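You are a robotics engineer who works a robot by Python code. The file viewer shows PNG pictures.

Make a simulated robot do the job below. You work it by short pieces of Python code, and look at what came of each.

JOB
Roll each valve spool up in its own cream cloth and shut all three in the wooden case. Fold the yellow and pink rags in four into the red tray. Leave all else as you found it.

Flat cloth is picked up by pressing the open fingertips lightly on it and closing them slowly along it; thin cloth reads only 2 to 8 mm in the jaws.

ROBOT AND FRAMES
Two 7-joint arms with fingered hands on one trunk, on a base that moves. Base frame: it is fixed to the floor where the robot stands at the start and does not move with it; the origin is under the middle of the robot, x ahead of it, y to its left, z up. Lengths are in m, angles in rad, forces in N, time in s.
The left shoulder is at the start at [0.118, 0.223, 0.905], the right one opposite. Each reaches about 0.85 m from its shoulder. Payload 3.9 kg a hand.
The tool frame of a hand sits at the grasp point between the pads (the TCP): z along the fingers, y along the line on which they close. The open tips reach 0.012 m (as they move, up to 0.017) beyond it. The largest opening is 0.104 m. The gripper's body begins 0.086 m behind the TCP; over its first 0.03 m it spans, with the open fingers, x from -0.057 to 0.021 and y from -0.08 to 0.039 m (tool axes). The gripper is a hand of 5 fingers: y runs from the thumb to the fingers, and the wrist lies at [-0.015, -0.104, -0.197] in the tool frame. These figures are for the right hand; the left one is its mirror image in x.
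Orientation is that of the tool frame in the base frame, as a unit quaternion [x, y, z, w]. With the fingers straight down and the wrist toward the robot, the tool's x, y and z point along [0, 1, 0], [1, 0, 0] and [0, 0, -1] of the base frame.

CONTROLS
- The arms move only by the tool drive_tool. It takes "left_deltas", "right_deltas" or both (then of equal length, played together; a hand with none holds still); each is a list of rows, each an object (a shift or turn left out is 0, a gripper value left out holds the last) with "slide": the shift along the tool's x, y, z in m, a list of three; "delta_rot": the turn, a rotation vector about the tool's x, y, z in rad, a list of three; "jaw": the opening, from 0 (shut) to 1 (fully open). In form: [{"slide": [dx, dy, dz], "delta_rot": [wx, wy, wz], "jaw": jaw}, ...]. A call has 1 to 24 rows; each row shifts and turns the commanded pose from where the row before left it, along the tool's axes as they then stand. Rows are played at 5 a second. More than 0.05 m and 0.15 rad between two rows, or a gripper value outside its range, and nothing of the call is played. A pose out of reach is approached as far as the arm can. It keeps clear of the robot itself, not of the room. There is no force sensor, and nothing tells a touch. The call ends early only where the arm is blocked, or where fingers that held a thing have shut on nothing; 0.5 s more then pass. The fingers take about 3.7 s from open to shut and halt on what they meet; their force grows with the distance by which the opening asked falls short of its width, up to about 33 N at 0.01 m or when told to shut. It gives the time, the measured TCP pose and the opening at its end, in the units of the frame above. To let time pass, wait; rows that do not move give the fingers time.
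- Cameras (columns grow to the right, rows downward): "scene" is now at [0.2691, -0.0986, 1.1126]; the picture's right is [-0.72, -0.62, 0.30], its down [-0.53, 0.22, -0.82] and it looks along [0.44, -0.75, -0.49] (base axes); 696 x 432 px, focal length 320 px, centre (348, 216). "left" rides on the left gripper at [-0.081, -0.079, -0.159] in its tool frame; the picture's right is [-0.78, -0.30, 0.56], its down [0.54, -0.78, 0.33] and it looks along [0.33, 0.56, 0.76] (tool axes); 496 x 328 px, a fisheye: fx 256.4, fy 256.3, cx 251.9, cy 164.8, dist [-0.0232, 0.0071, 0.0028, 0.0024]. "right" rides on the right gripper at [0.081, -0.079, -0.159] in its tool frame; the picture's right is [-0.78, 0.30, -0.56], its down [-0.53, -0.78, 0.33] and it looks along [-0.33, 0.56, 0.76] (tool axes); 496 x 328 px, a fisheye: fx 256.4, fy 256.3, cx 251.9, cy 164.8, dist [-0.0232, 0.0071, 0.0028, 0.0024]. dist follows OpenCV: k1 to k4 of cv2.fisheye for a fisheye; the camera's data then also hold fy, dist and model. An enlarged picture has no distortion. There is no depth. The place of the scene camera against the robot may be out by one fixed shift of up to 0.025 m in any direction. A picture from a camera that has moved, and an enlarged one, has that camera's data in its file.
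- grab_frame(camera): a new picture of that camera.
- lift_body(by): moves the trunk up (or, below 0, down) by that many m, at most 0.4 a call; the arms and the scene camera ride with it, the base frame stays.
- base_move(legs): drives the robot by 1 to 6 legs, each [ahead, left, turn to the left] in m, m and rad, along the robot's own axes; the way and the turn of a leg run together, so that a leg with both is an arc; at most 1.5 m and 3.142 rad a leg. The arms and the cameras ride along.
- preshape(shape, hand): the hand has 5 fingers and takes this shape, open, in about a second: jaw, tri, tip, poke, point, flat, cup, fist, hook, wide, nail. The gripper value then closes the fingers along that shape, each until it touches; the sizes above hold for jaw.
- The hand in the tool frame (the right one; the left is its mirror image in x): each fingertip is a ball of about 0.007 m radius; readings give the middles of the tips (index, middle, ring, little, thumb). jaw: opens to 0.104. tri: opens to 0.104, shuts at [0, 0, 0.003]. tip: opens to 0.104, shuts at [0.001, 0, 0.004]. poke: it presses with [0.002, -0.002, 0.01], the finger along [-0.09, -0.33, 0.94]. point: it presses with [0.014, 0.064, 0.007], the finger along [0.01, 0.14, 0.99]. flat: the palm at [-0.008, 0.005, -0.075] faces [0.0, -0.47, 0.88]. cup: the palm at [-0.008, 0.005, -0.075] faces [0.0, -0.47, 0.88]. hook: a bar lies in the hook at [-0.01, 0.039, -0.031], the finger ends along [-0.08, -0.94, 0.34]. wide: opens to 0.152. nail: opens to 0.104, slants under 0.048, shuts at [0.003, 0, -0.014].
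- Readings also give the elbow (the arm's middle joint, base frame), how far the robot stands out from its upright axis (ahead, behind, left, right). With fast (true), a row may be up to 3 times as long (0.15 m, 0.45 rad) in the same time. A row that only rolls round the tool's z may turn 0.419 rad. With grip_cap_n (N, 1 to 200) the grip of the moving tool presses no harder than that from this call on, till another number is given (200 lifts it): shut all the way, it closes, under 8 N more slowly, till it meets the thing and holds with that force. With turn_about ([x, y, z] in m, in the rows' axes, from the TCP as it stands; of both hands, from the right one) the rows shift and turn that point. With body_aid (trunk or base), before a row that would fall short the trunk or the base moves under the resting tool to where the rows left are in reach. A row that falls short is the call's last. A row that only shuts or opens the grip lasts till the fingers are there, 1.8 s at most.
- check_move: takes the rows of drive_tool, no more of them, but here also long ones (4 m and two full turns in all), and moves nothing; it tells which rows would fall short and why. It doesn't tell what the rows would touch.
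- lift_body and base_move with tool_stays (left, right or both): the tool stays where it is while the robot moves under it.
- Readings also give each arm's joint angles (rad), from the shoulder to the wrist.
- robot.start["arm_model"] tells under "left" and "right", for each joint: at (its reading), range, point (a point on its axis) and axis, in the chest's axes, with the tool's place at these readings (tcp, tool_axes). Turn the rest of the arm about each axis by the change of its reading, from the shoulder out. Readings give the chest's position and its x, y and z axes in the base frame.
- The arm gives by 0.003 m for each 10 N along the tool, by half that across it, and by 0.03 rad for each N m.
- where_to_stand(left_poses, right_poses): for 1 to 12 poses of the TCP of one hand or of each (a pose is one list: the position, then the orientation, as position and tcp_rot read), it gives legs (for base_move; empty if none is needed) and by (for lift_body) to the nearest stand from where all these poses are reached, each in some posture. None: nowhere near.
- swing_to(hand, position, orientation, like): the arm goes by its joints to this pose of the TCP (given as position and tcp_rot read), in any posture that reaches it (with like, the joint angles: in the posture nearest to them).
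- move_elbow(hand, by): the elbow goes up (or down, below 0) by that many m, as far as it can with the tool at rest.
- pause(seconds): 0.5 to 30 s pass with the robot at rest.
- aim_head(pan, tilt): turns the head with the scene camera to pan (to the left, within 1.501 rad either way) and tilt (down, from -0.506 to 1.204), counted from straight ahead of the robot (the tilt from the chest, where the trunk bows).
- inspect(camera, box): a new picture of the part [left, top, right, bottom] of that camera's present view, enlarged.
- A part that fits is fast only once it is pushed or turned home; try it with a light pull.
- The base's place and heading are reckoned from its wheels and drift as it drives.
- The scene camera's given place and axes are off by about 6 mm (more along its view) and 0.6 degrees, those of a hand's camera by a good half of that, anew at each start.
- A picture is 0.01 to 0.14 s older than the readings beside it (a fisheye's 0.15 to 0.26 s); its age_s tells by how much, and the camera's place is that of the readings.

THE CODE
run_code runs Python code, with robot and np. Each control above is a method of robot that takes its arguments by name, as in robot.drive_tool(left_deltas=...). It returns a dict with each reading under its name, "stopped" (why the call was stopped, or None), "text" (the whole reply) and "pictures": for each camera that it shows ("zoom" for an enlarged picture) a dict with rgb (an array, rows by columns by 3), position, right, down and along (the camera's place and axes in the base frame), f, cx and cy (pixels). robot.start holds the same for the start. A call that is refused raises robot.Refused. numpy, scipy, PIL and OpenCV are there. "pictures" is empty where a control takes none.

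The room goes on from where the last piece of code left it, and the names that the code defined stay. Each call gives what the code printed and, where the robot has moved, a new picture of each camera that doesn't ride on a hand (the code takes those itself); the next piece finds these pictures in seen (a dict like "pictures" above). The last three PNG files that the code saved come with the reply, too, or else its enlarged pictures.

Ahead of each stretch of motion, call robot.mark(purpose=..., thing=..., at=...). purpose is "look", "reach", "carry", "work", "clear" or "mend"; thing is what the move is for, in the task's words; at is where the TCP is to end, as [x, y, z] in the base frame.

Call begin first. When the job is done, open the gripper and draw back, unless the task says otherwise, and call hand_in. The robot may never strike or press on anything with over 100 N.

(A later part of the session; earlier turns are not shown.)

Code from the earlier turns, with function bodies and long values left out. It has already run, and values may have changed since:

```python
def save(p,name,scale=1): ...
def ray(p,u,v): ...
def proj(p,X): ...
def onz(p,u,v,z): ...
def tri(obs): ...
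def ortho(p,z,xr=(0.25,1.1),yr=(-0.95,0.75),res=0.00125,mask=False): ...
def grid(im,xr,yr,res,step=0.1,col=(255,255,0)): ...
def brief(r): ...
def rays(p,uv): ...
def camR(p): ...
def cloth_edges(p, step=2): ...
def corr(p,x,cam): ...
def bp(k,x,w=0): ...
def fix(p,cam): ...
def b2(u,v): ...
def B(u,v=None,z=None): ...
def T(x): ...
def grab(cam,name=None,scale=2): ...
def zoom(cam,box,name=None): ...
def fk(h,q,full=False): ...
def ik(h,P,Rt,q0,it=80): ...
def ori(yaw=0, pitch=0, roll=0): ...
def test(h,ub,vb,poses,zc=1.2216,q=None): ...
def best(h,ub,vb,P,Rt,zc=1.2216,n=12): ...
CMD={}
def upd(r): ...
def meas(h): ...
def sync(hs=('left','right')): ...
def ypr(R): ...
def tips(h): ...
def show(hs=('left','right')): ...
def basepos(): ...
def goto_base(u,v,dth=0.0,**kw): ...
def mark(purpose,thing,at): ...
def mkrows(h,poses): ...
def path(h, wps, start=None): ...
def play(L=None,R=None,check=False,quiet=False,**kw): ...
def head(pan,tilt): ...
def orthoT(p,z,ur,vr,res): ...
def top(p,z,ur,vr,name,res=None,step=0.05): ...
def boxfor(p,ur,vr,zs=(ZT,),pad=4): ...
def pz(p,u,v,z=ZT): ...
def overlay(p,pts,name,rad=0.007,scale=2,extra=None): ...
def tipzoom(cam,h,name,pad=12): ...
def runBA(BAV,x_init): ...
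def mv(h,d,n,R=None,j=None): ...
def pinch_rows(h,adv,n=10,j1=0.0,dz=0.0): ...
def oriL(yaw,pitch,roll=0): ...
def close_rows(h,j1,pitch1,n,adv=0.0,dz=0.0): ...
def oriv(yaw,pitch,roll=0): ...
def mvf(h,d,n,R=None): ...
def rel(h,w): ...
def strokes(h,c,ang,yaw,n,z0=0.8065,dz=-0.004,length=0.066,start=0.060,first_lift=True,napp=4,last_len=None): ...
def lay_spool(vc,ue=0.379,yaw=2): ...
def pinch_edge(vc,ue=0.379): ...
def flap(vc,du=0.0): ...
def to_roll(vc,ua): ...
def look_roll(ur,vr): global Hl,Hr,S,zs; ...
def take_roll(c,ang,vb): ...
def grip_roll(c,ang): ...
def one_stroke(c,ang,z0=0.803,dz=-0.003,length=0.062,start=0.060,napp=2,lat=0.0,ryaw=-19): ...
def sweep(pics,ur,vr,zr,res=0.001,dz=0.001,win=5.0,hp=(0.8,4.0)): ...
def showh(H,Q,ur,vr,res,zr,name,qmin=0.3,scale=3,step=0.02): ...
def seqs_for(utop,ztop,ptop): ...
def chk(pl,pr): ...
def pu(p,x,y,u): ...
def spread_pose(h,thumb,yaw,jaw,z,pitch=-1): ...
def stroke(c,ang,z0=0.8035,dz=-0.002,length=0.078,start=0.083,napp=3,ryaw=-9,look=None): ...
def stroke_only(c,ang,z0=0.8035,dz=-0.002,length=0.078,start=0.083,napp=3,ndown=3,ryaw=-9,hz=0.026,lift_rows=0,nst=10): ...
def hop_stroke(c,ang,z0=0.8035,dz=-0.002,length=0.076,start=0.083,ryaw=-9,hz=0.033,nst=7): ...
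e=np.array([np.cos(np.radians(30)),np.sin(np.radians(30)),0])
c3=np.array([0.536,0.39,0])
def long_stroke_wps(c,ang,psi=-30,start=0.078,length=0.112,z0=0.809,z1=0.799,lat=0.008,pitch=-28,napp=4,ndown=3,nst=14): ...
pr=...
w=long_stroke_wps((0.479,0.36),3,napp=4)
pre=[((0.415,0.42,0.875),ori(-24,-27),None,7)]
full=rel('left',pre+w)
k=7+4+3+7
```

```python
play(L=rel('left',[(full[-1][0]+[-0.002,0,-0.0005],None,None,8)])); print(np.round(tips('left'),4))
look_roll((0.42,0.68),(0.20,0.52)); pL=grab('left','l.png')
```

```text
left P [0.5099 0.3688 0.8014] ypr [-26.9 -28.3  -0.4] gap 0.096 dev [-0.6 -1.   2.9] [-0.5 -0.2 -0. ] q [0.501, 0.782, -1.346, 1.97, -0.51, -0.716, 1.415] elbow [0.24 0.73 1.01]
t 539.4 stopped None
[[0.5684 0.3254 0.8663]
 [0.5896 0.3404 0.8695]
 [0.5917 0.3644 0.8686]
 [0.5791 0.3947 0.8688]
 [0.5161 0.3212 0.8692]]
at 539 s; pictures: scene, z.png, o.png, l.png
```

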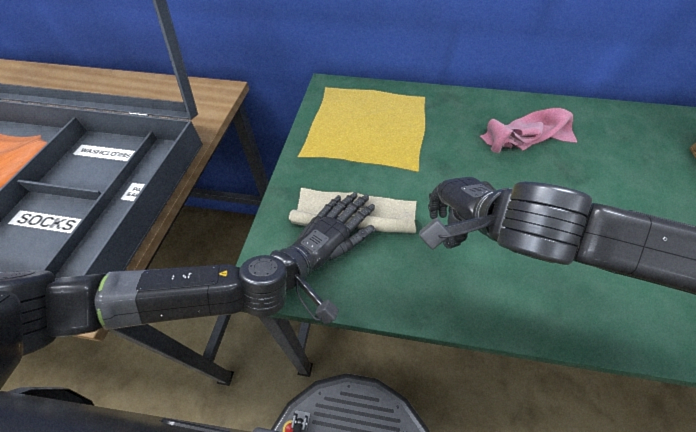

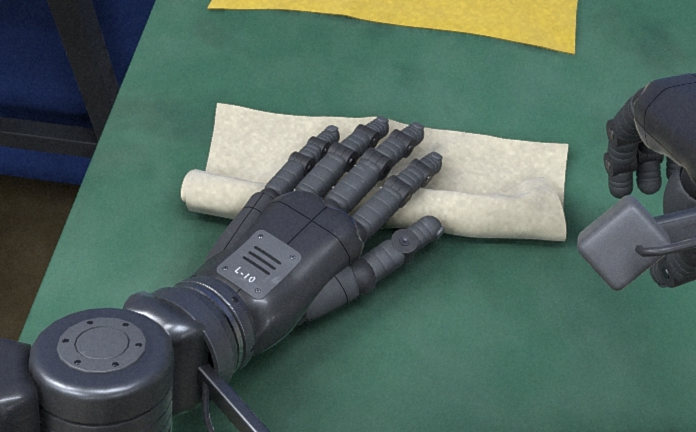

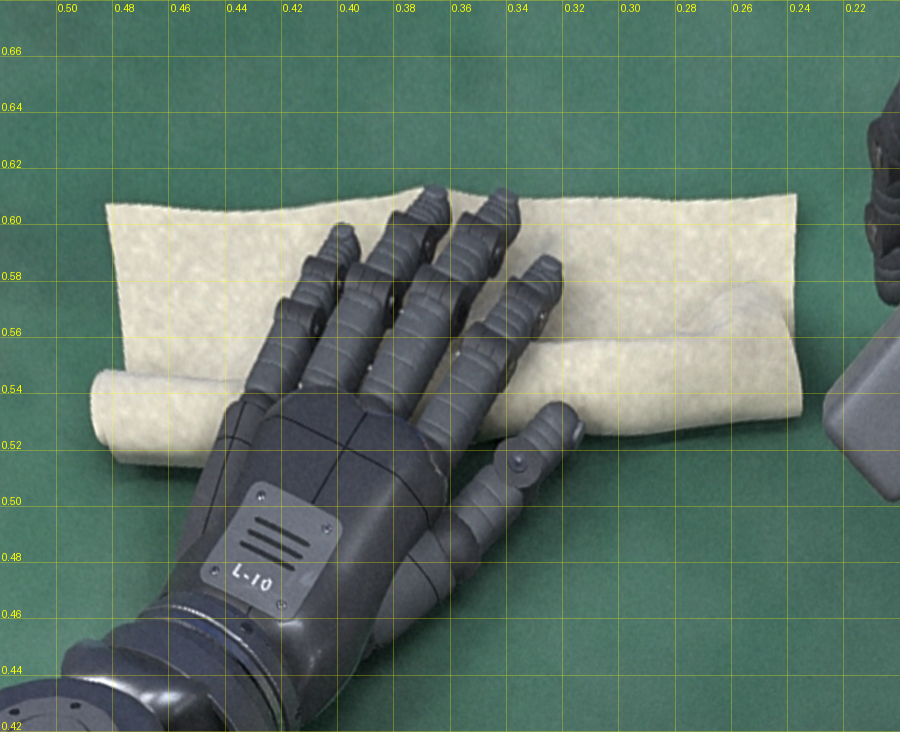

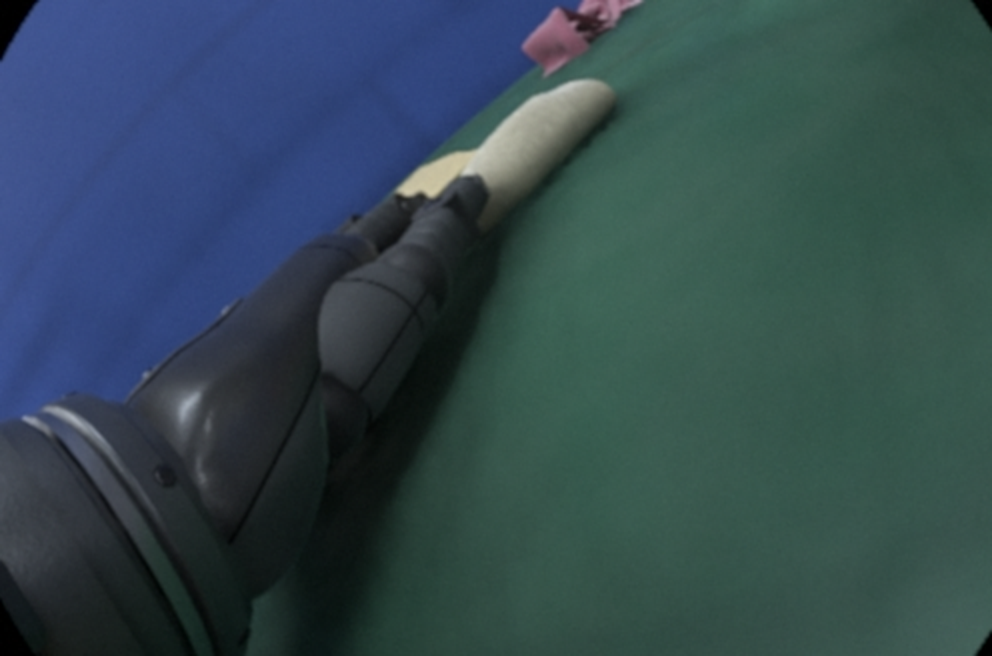

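```python
P=CMD['left'][0]
w=[(P+[0,0,0.034],None,None,3)]+long_stroke_wps((0.534,0.362),3,napp=4,z0=0.8105,z1=0.8005)
full=rel('left',w); k=3+4+3+7
play(L=full[:k]); print(np.round(tips('left'),4))
look_roll((0.44,0.70),(0.20,0.52))
```

```text
left P [0.5129 0.3683 0.8053] ypr [-27.1 -28.2  -0.2] gap 0.096 dev [-0.1 -0.6  2.6] [-0.2 -0.1 -0.2] q [0.52, 0.784, -1.353, 1.977, -0.487, -0.724, 1.405] elbow [0.24 0.73 1.01]
t 543.4 stopped None
[[0.5733 0.3253 0.8743]
 [0.5944 0.3399 0.8715]
 [0.5947 0.363  0.8728]
 [0.5809 0.3935 0.8722]
 [0.5191 0.3204 0.8729]]
at 544 s; pictures: scene, z.png, o.png
```

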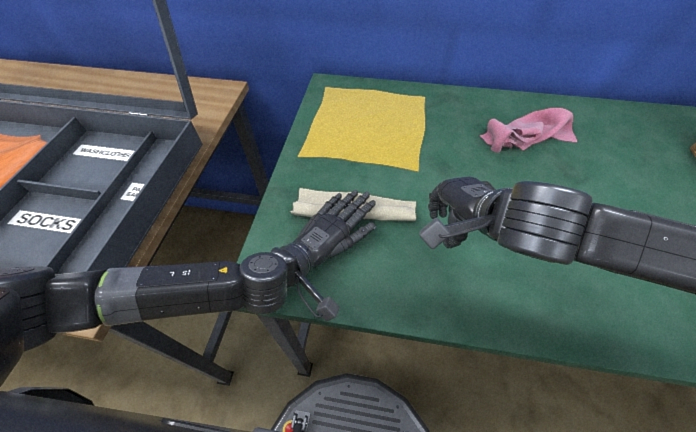

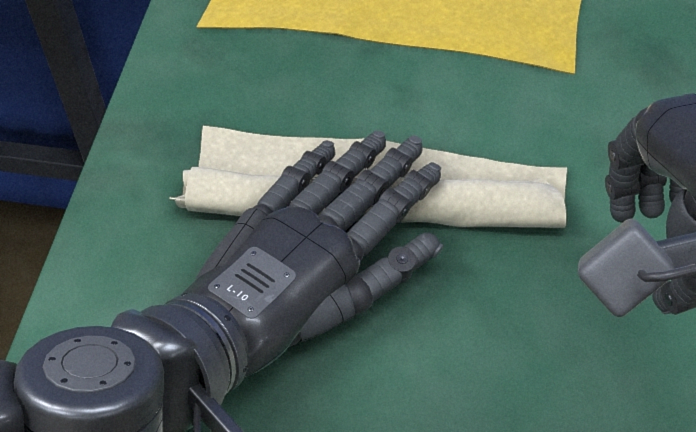

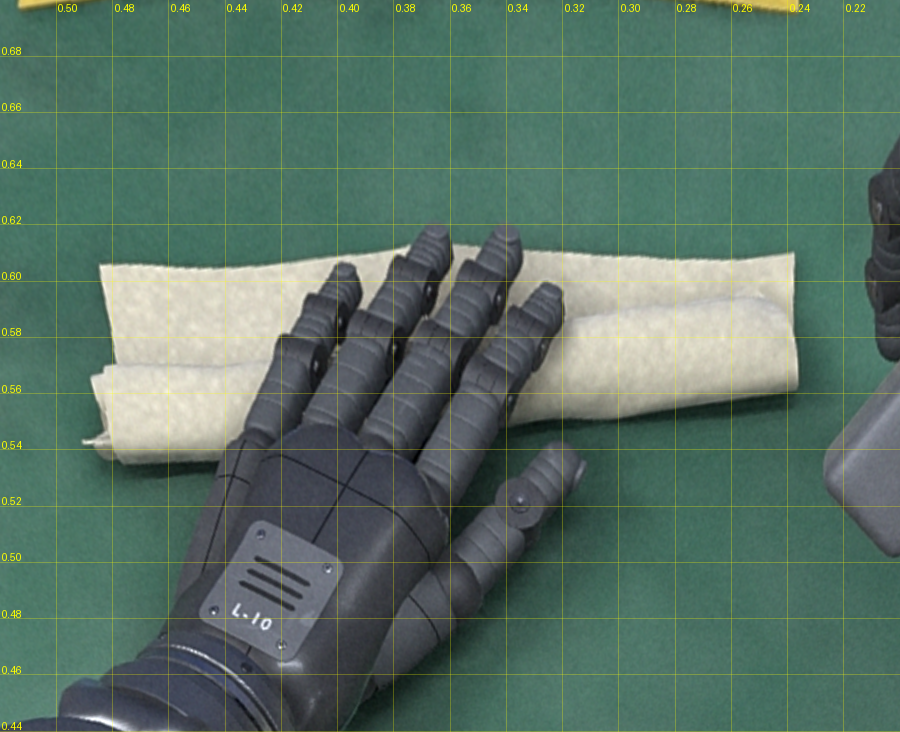

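```python
e=np.array([np.cos(np.radians(4)),np.sin(np.radians(4)),0])
P=full[-1][0]+[-0.006,0,0.0003]
w=[(P,None,None,7),(P+[0,0,0.034],None,None,3)]+long_stroke_wps((0.584,0.365),5,napp=4,z0=0.8115,z1=0.805,length=0.064,nst=8)
play(L=rel('left',w)); print(np.round(tips('left'),4))
look_roll((0.48,0.74),(0.20,0.52)); pL=grab('left','l.png')
```

```text
left P [0.5684 0.3719 0.8037] ypr [-25.3 -27.7  -0. ] gap 0.096 dev [-0.9  0.2 -1.3] [ 0.1  0.3 -0.3] q [0.634, 0.726, -1.36, 1.831, -0.38, -0.674, 1.396] elbow [0.27 0.72 1.01]
t 550.2 stopped None
[[0.6301 0.3299 0.8704]
 [0.6496 0.3442 0.8697]
 [0.6506 0.3688 0.8707]
 [0.6359 0.3989 0.8703]
 [0.5768 0.3228 0.8725]]
at 550 s; pictures: scene, z.png, o.png, l.png
```

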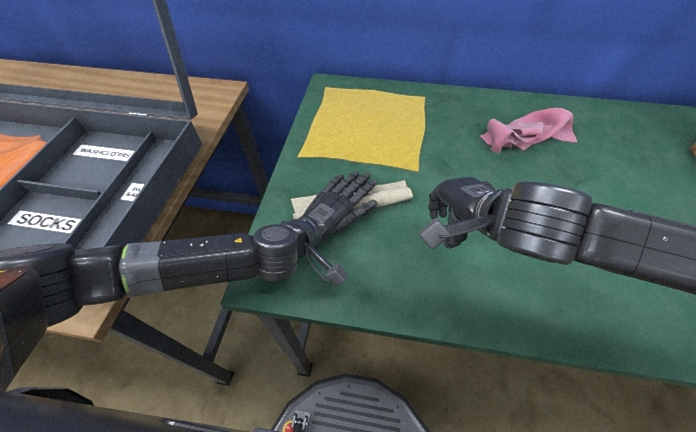

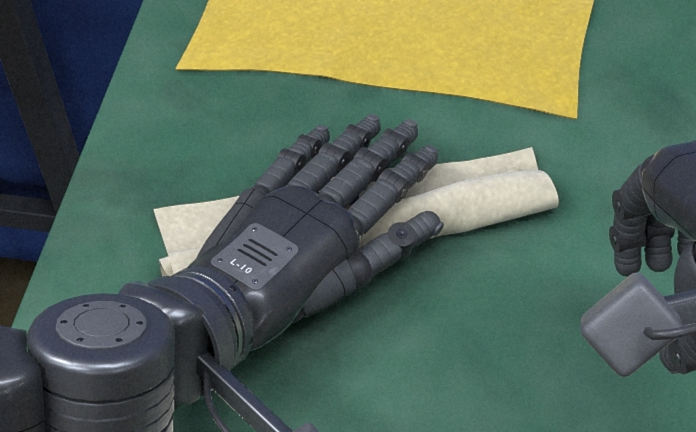

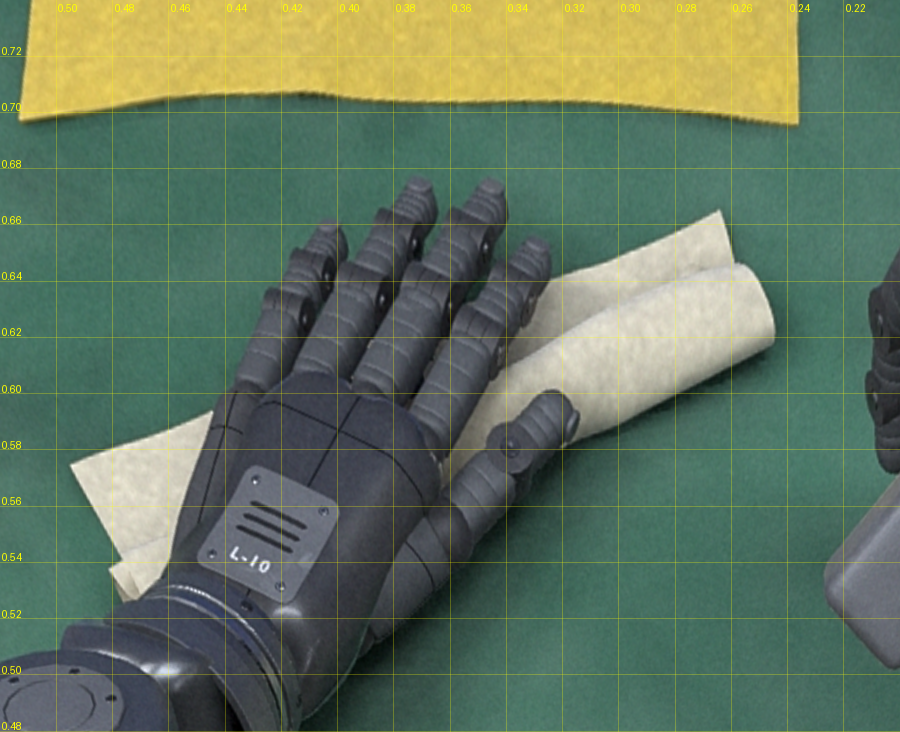

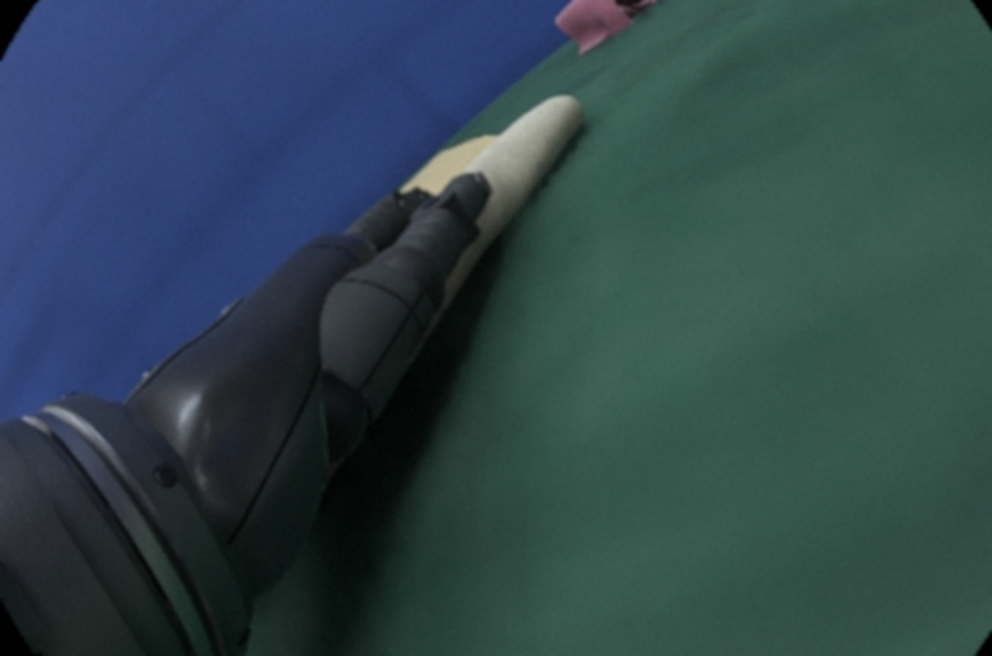

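```python
P=CMD['left'][0]
play(L=rel('left',[(P+[0,0,0.036],None,None,3),((0.495,0.345,0.845),ori(-5,-28),None,6)]))
look_roll((0.48,0.74),(0.20,0.52)); pL=grab('left','l.png')
```

```text
left P [0.4943 0.345  0.8439] ypr [ -5.3 -27.7  -0. ] gap 0.096 dev [-0.7 -0.  -1.1] [ 0.   0.3 -0.3] q [0.485, 0.557, -1.367, 2.101, -0.529, -1.365, 1.4] elbow [0.25 0.67 0.97]
t 552.6 stopped None
at 553 s; pictures: scene, z.png, o.png, l.png
```

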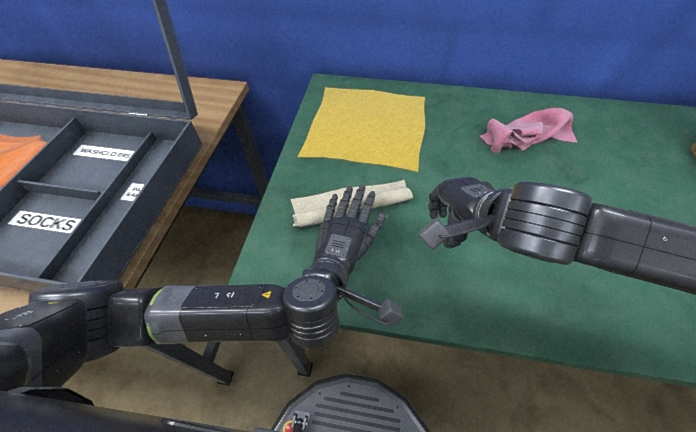

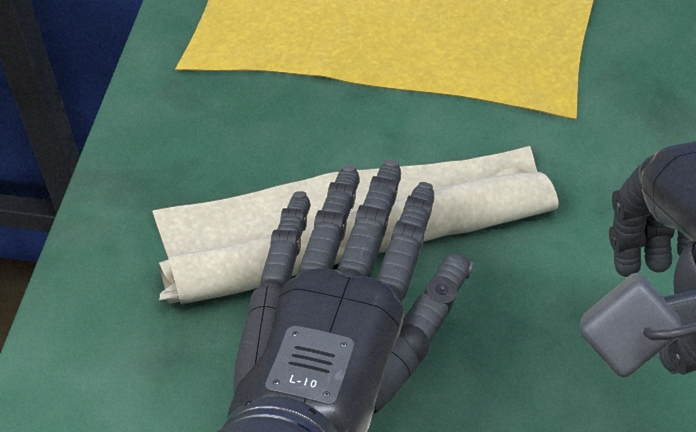

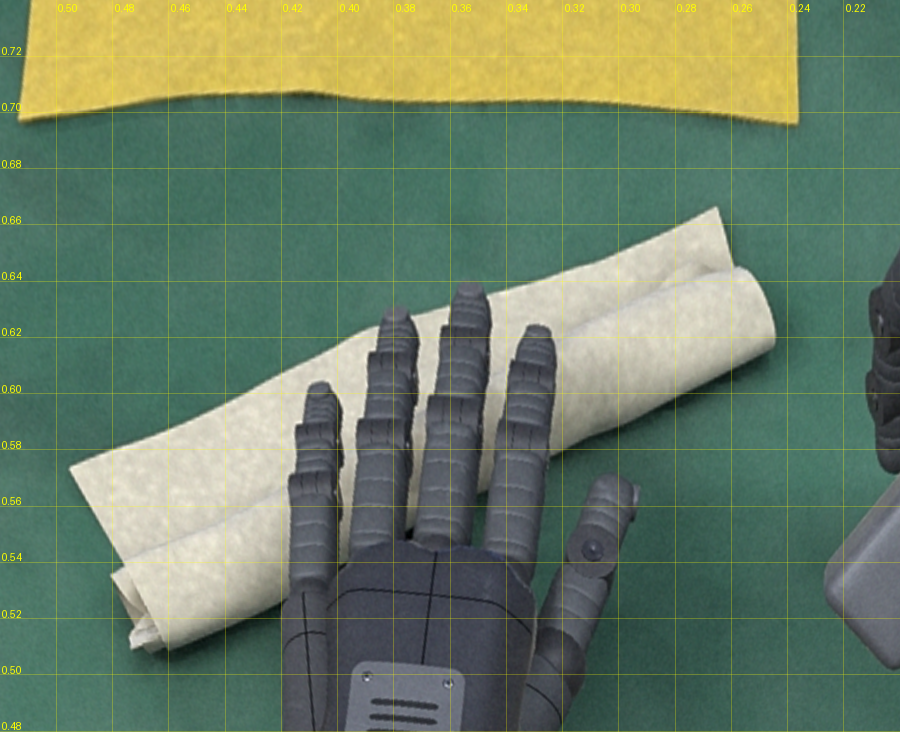

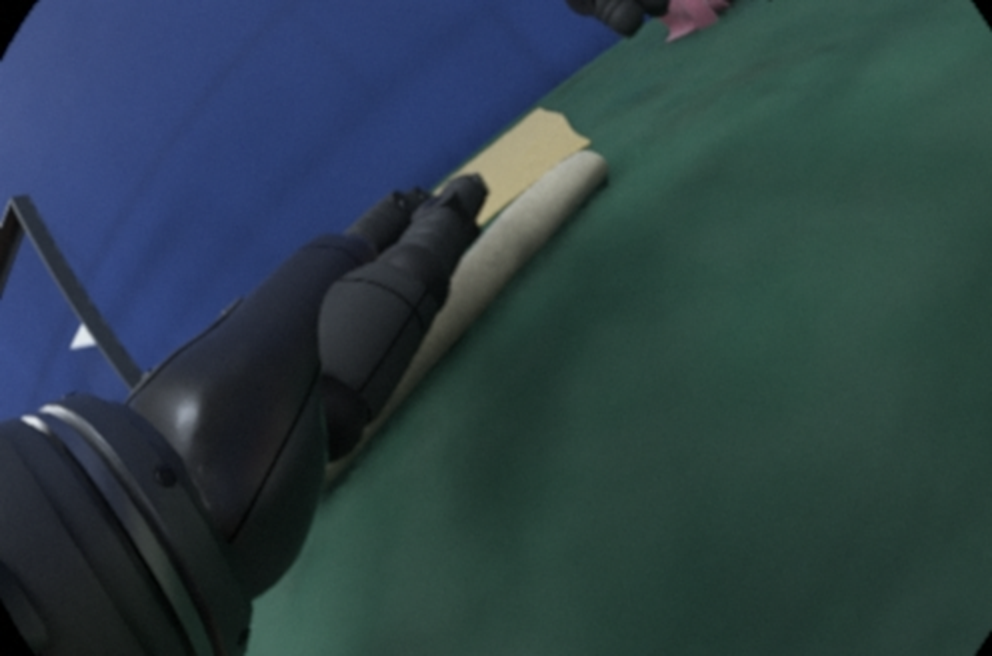

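```python
w=long_stroke_wps((0.5755,0.361),26,napp=3,z0=0.8095,z1=0.7995,length=0.11,nst=14)
full=rel('left',w); r=play(L=full,check=True)
if 'every row' in r['text']:
    play(L=full); print(np.round(tips('left'),4))
    look_roll((0.50,0.76),(0.22,0.54)); pL=grab('left','l.png')
```

```text
left rows 20 max step 0.012 rot 0.008
every row is in reach
left fingertips at the last pose, as now bent (base frame): [[0.615, 0.456, 0.865], [0.625, 0.478, 0.864], [0.614, 0.501, 0.865], [0.586, 0.52, 0.865], [0.572, 0.425, 0.866]]
left P [0.6009 0.3816 0.8025] ypr [ -4.  -28.5  -0.2] gap 0.096 dev [ 0.1 -0.6  3. ] [-0.2 -0.5 -0.1] q [0.592, 0.557, -1.292, 1.751, -0.443, -1.045, 1.492] elbow [0.28 0.67 0.98]
t 557.0 stopped None
[[0.6722 0.3644 0.8689]
 [0.6856 0.3867 0.8697]
 [0.6778 0.4088 0.8704]
 [0.6547 0.4332 0.8711]
 [0.6253 0.3405 0.8714]]
at 557 s; pictures: scene, z.png, o.png, l.png
```

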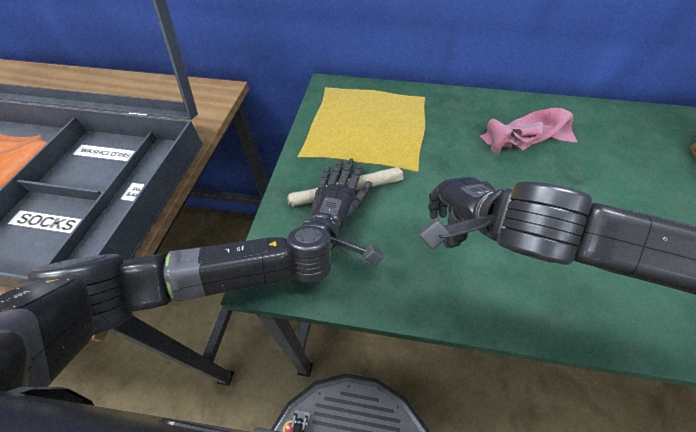

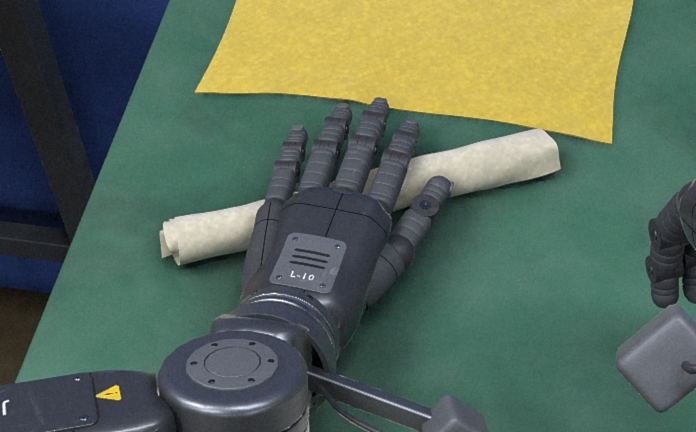

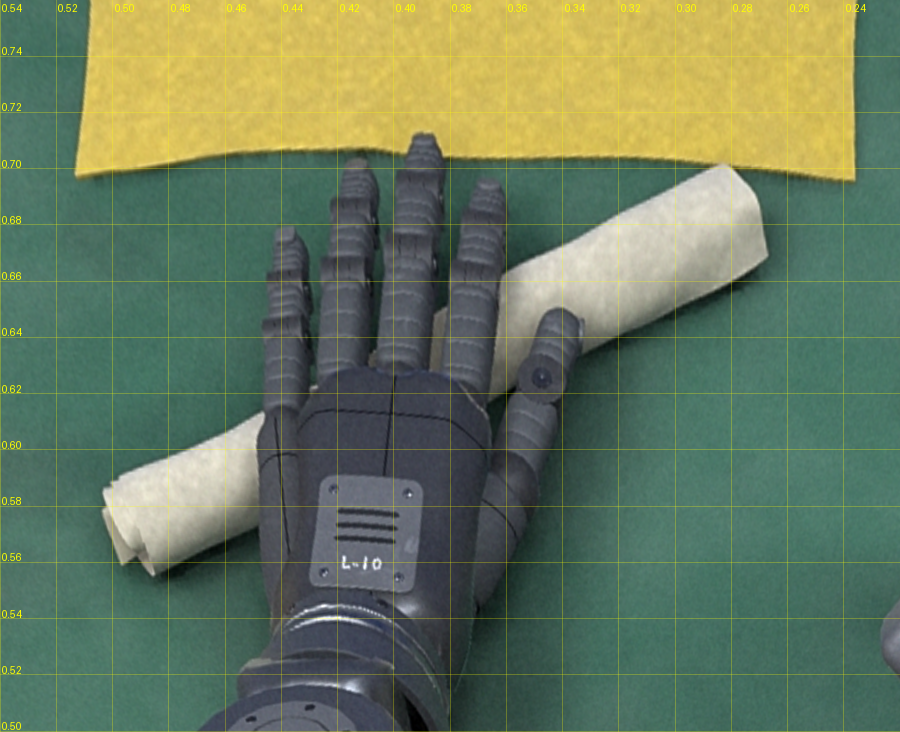

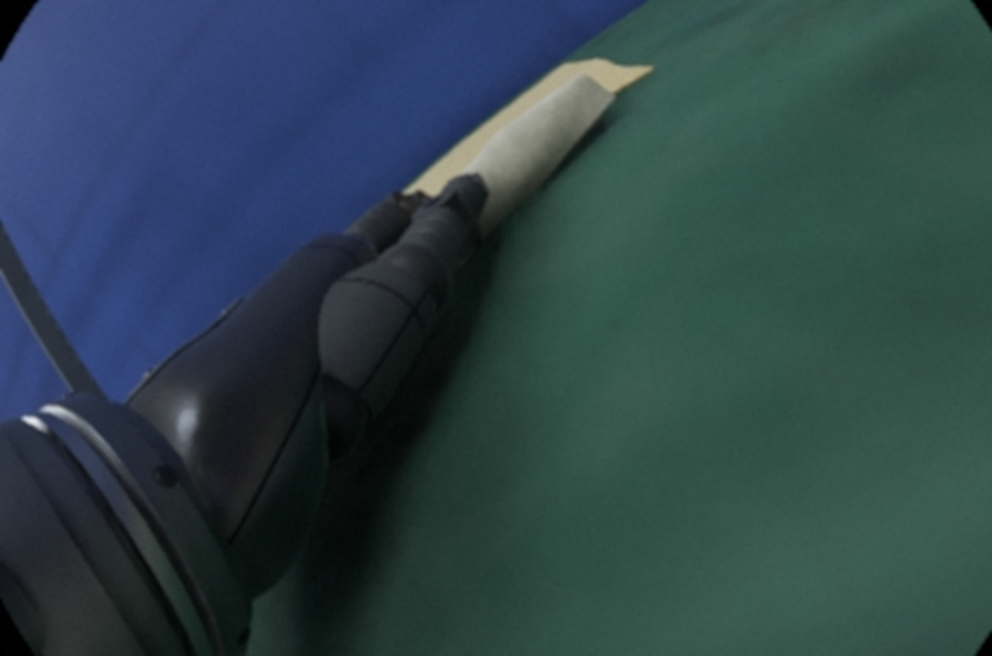

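```python
c=(0.625,0.386); ang=28
mark('reach','rolled spool',(c[0],c[1],0.863))
P=CMD['left'][0]
pl=rel('left',[(P+[0,0,0.038],None,None,3),((0.53,0.53,0.92),ori(-3,-18),None,7),((0.47,0.63,0.985),ori(-15,-5),None,7)])
Pr=CMD['right'][0]
pr=path('right',[(Pr+[0.005,0.003,0],None,0.45,5),((c[0]-0.04,c[1]-0.09,0.93),ori(ang-2,-3),0.5,6),((c[0],c[1],0.902),ori(ang+2,-2),0.5,6)])
if chk(pl,pr):
    play(L=pl,R=pr)
    pR=grab('right','r.png'); top(pR,0.866,(0.52,0.74),(0.24,0.54),'o.png',step=0.02)
    S=grab('scene'); zs=zoom('scene',boxfor(S,(0.52,0.74),(0.24,0.54),(0.85,0.87)),'z.png')
```

```text
every row is in reach
left P [0.4703 0.6301 0.9849] ypr [-15.2  -5.   -0. ] gap 0.0 dev [ 0.3  0.1 -0.1] [-0.  -0.  -0.2] q [0.824, 1.656, -1.038, 2.314, 1.037, -0.724, 0.644] elbow [0.11 0.85 1.24]
right P [0.6251 0.3854 0.901 ] ypr [29.7 -1.8 -0.4] gap 0.051 dev [ 0.1 -0.6 -1. ] [-0.4 -0.  -0.3] q [1.213, 0.171, -1.466, 1.438, 0.703, -1.079, 0.862] elbow [0.42 0.04 1.11]
t 561.8 stopped None
at 562 s; pictures: scene, r.png, o.png, z.png
```

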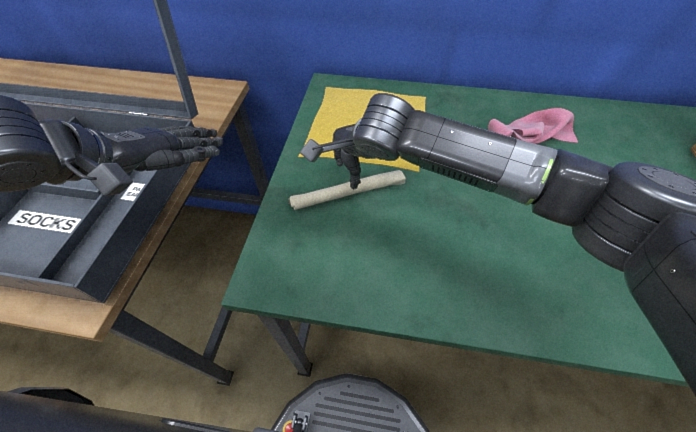

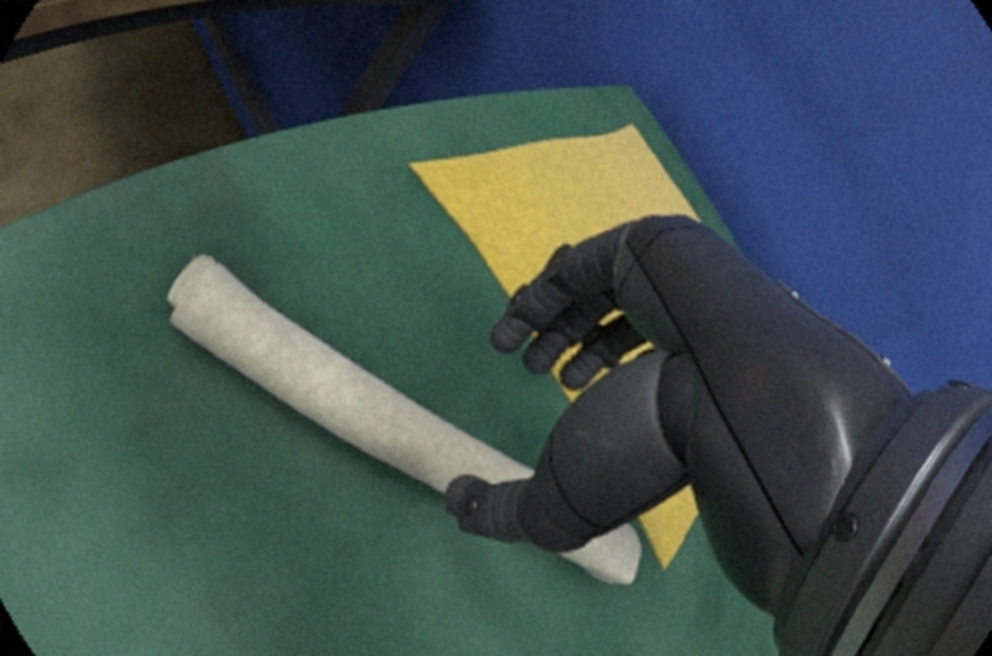

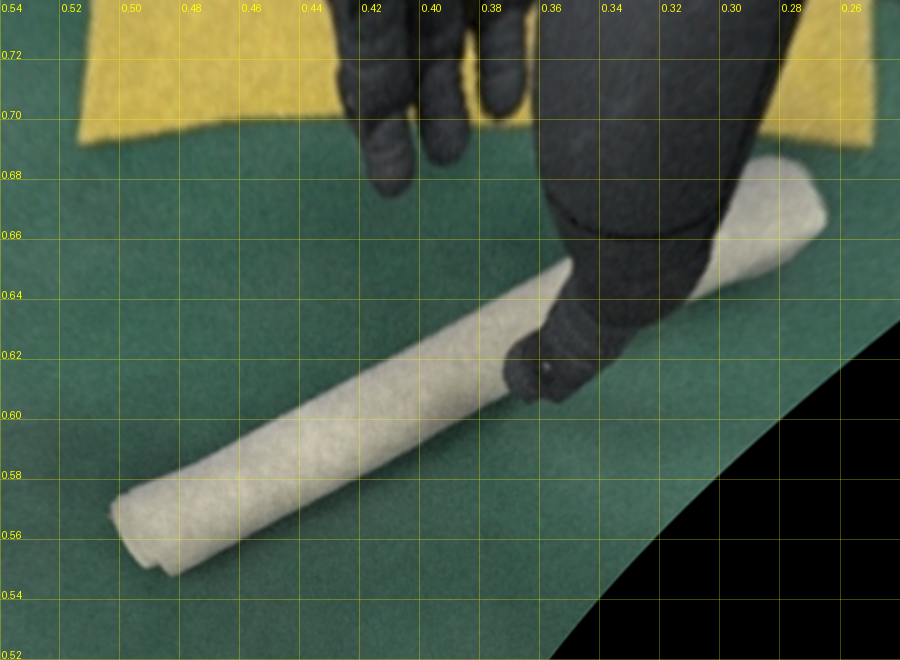

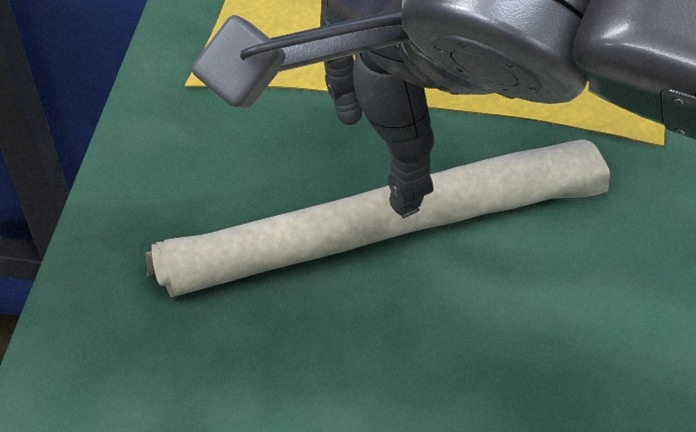

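```python
sync(['right']); c=(0.617,0.385)
pr=path('right',[((c[0],c[1],0.88),ori(31,-1.5),0.48,3),((c[0],c[1],0.8622),ori(31,-1.5),0.45,3),((c[0],c[1],0.8620),ori(31,-1.5),0.10,7),((c[0],c[1],0.8620),ori(31,-1.5),0.05,2)])
play(R=pr,grip_cap_n=14); print(np.round(tips('right'),4))
mark('carry','rolled spool into the wooden case',(0.672,-0.561,0.874))
pr=path('right',[((c[0]-0.002,c[1]-0.003,0.878),ori(30,-1.5),0.05,3),((0.585,0.27,0.885),ori(18,-1.5),0.05,7)])
play(R=pr); print(np.round(tips('right'),4))
pR=grab('right','r.png')
```

```text
right P [0.6173 0.3848 0.8623] ypr [31.2 -1.3  0.1] gap 0.0241 dev [ 0.3 -0.2  0.3] [0.  0.2 0.3] q [1.147, 0.173, -1.489, 1.407, 0.661, -1.009, 0.845] elbow [0.41 0.04 1.09]
t 565.8 stopped None
[[0.6314 0.3999 0.8594]
 [0.6394 0.3853 0.8597]
 [0.6471 0.3701 0.862 ]
 [0.6542 0.3585 0.875 ]
 [0.6036 0.378  0.8594]]
right P [0.586  0.2701 0.8848] ypr [18.6 -1.7 -0.2] gap 0.0238 dev [ 1.   0.1 -0.2] [-0.1 -0.2  0.6] q [1.119, 0.494, -1.457, 1.806, 0.562, -1.199, 1.089] elbow [ 0.39 -0.07  1.09]
t 568.3 stopped None
[[0.6031 0.2818 0.882 ]
 [0.6077 0.2658 0.8824]
 [0.6118 0.2493 0.8847]
 [0.6161 0.2364 0.8979]
 [0.5711 0.2665 0.8818]]
at 569 s; pictures: scene, r.png
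```

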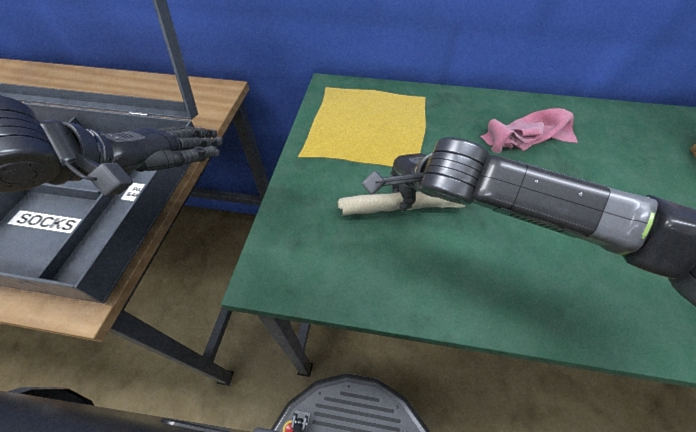

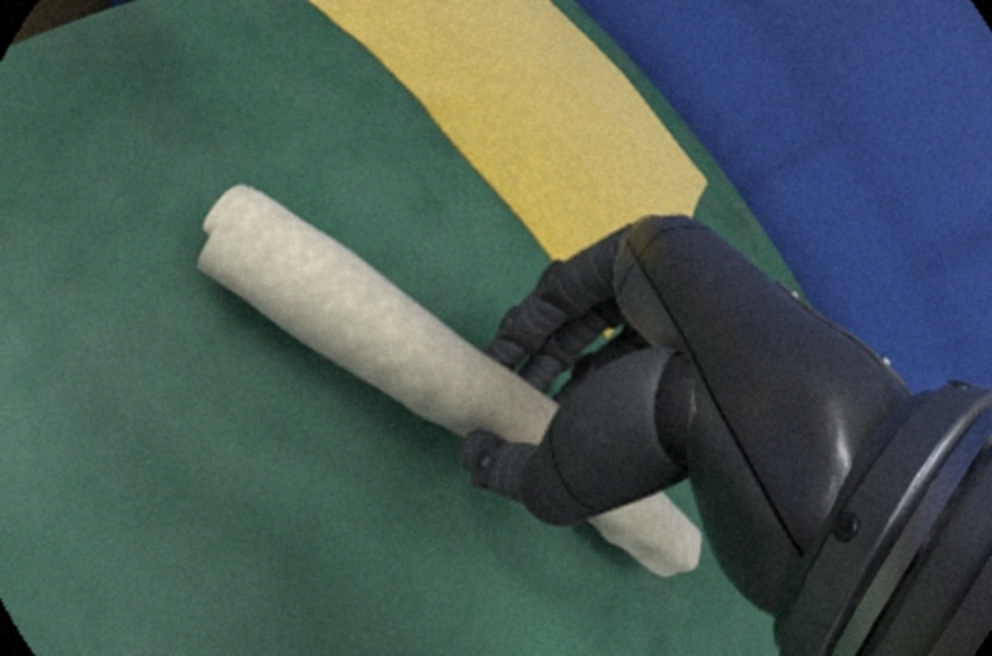

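```python
pR0=pR
pr=path('right',[((0.55,0.16,0.925),ori(10,-1.5),0.05,6),((0.52,0.085,0.99),ori(5,-1.5),0.05,6)])
play(R=pr)
head(-0.45,0.92)
pR=grab('right','r.png'); S=grab('scene','s.png')
```

```text
right P [0.5214 0.0842 0.9889] ypr [ 5.3 -1.3  0.3] gap 0.0235 dev [ 1.4 -0.8 -1.1] [0.3 0.2 0.3] q [1.203, 1.096, -1.285, 2.285, 0.812, -1.319, 1.124] elbow [ 0.28 -0.21  1.17]
t 575.3 stopped None
at 577 s; pictures: scene, r.png, s.png
```

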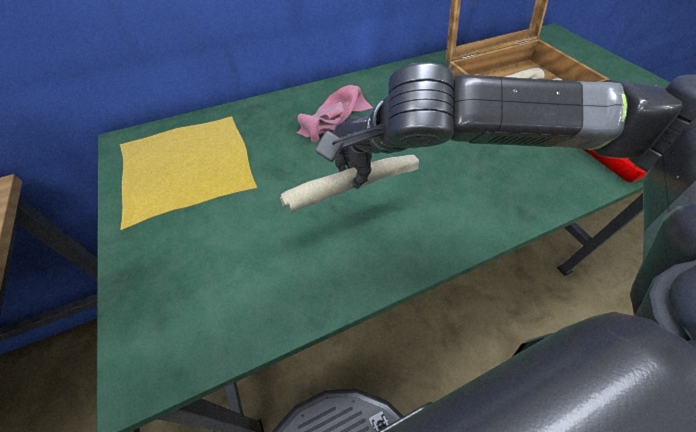

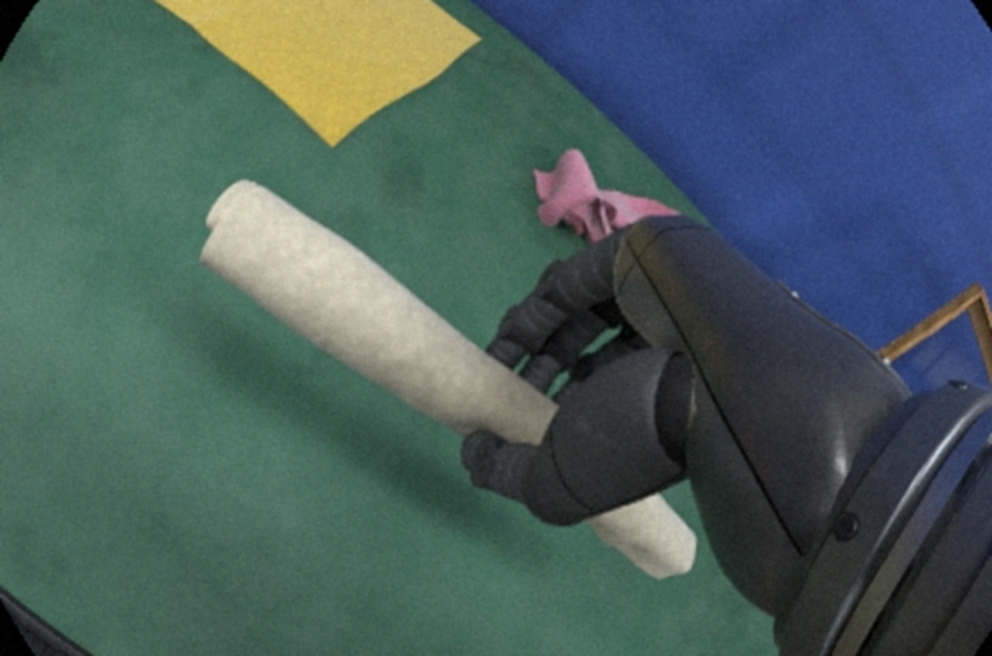

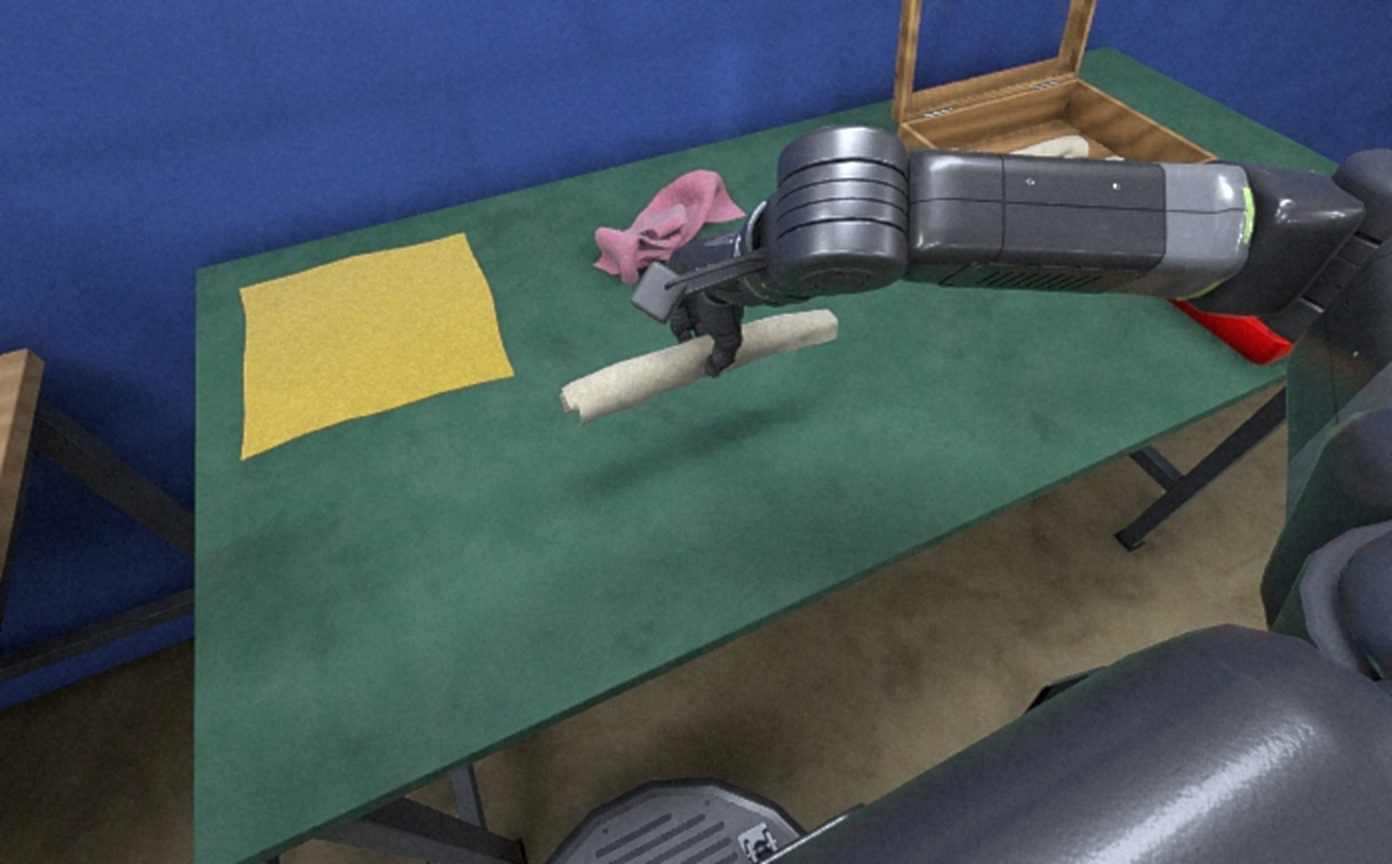

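```python
goto_base(0.12,-0.35); show()
pR=grab('right','r.png'); S=grab('scene','s.png')
```

```text
base (array([ 0.1292, -0.3476]), 0.0040000000000000036) None
left P [ 0.4923 -0.0084  0.9845] ypr [-15.2  -4.5   0. ] gap 0.0 dev [0. 0. 0.] [0. 0. 0.] q [0.824, 1.651, -1.035, 2.307, 1.047, -0.733, 0.635] elbow [0.14 0.21 1.24]
right P [ 0.5433 -0.5533  0.9891] ypr [ 5.3 -1.4  0.2] gap 0.0235 dev [0. 0. 0.] [0. 0. 0.] q [1.203, 1.096, -1.285, 2.285, 0.812, -1.319, 1.124] elbow [ 0.3  -0.85  1.17]
t 580.6 stopped None
at 581 s; pictures: scene, r.png, s.png
```

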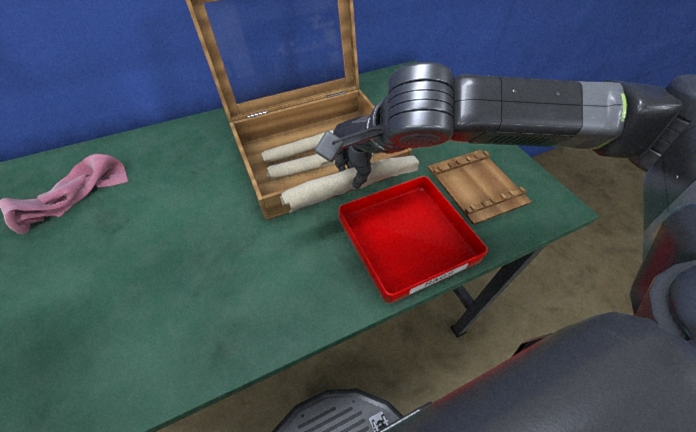

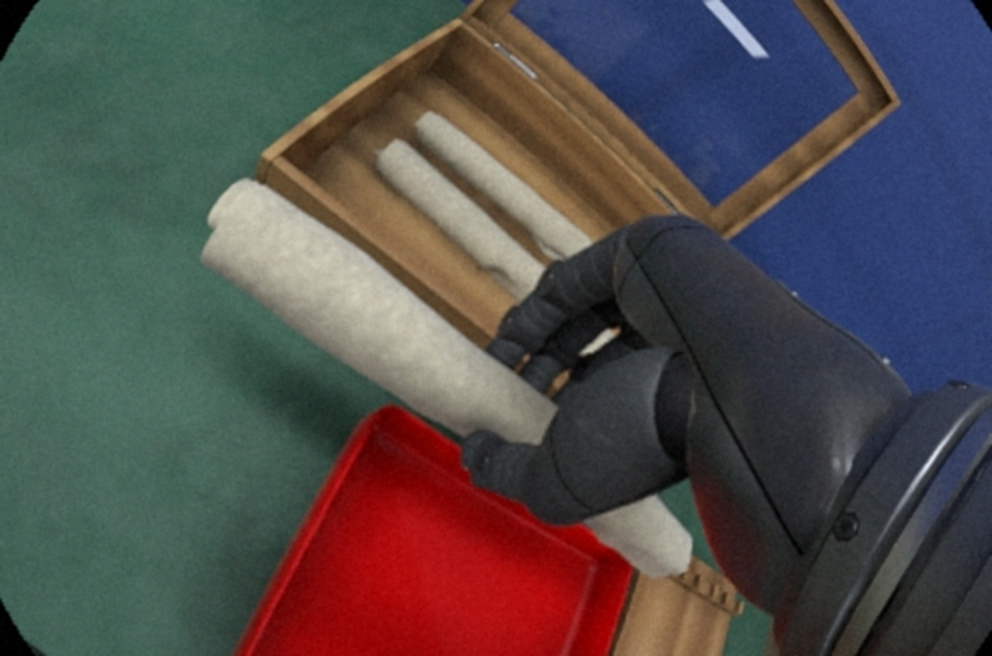

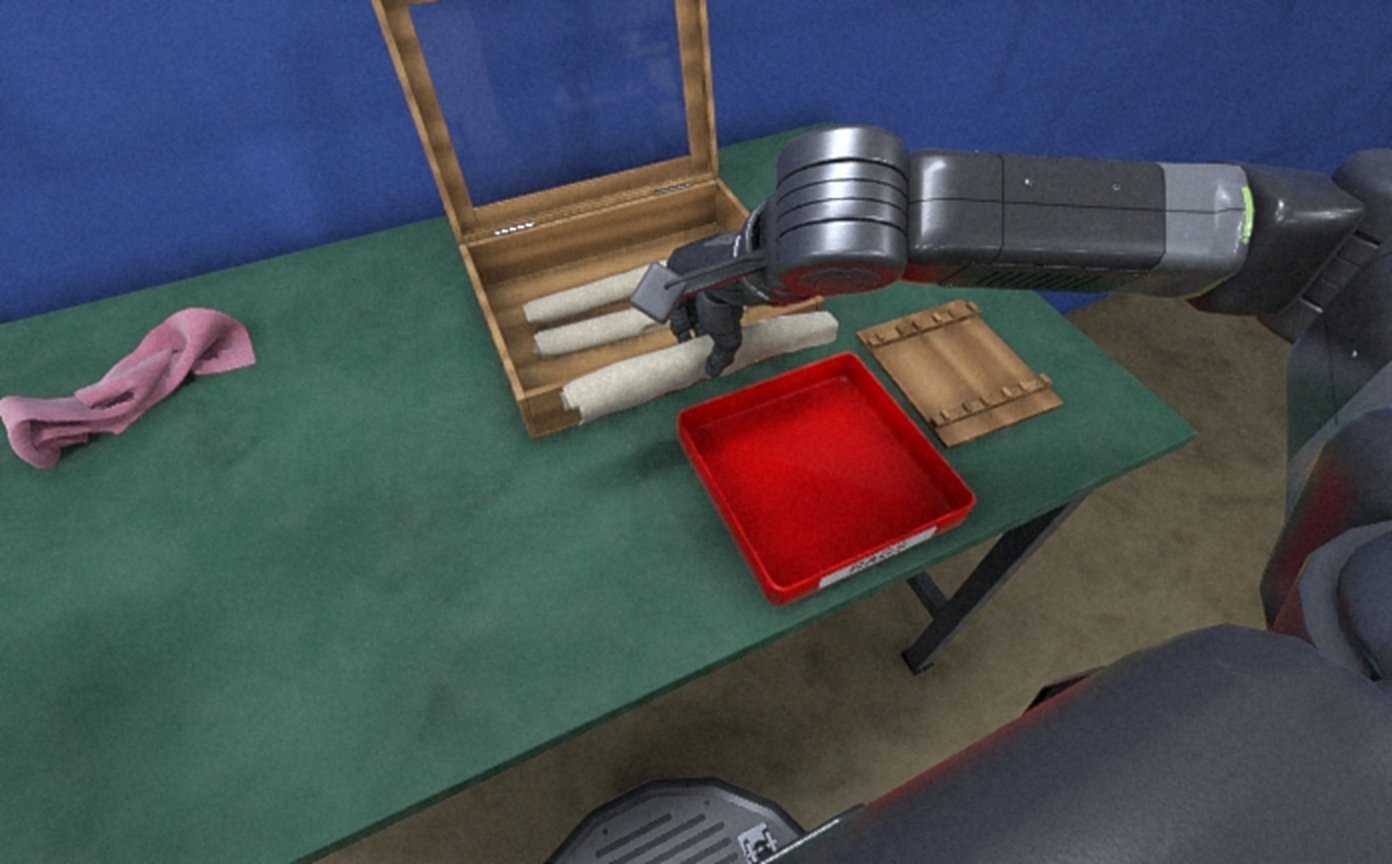

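```python
for nm,a,b in [('FL outer top',(516/2,402/2),(262/2,157/2)),('hinge-left',(459/2,243/2),(461/2,19/2)),('hinge-right',(718/2,178/2),(727/2,238/2)),('roll2 left end',(536/2,345/2),(386/2,152/2)),('roll1 left end',(527/2,312/2),(423/2,123/2)),('held left',(568/2,402/2),(222/2,222/2)),('held right',(833/2,326/2),(680/2,556/2))]:
    X,e=tri([(S,*a),(pR,*b)]); print(nm,np.round(T(X),3),e)
top(pR,0.872,(0.60,0.90),(-0.76,-0.36),'o.png',step=0.02)
zs=zoom('scene',[215,80,425,230],'z.png')
```

```text
FL outer top [ 0.632 -0.394  0.912] [0.0002, 0.0002]
hinge-left [ 0.888 -0.397  0.921] [0.0001, 0.0001]
hinge-right [ 0.79  -0.679  0.989] [0.0054, 0.0054]
roll2 left end [ 0.742 -0.437  0.869] [0.0004, 0.0004]
roll1 left end [ 0.79  -0.442  0.876] [0.0012, 0.0012]
held left [ 0.543 -0.431  0.989] [0.0014, 0.0014]
held right [ 0.544 -0.684  0.976] [0.0026, 0.0026]
at 581 s; pictures: o.png, z.png
```

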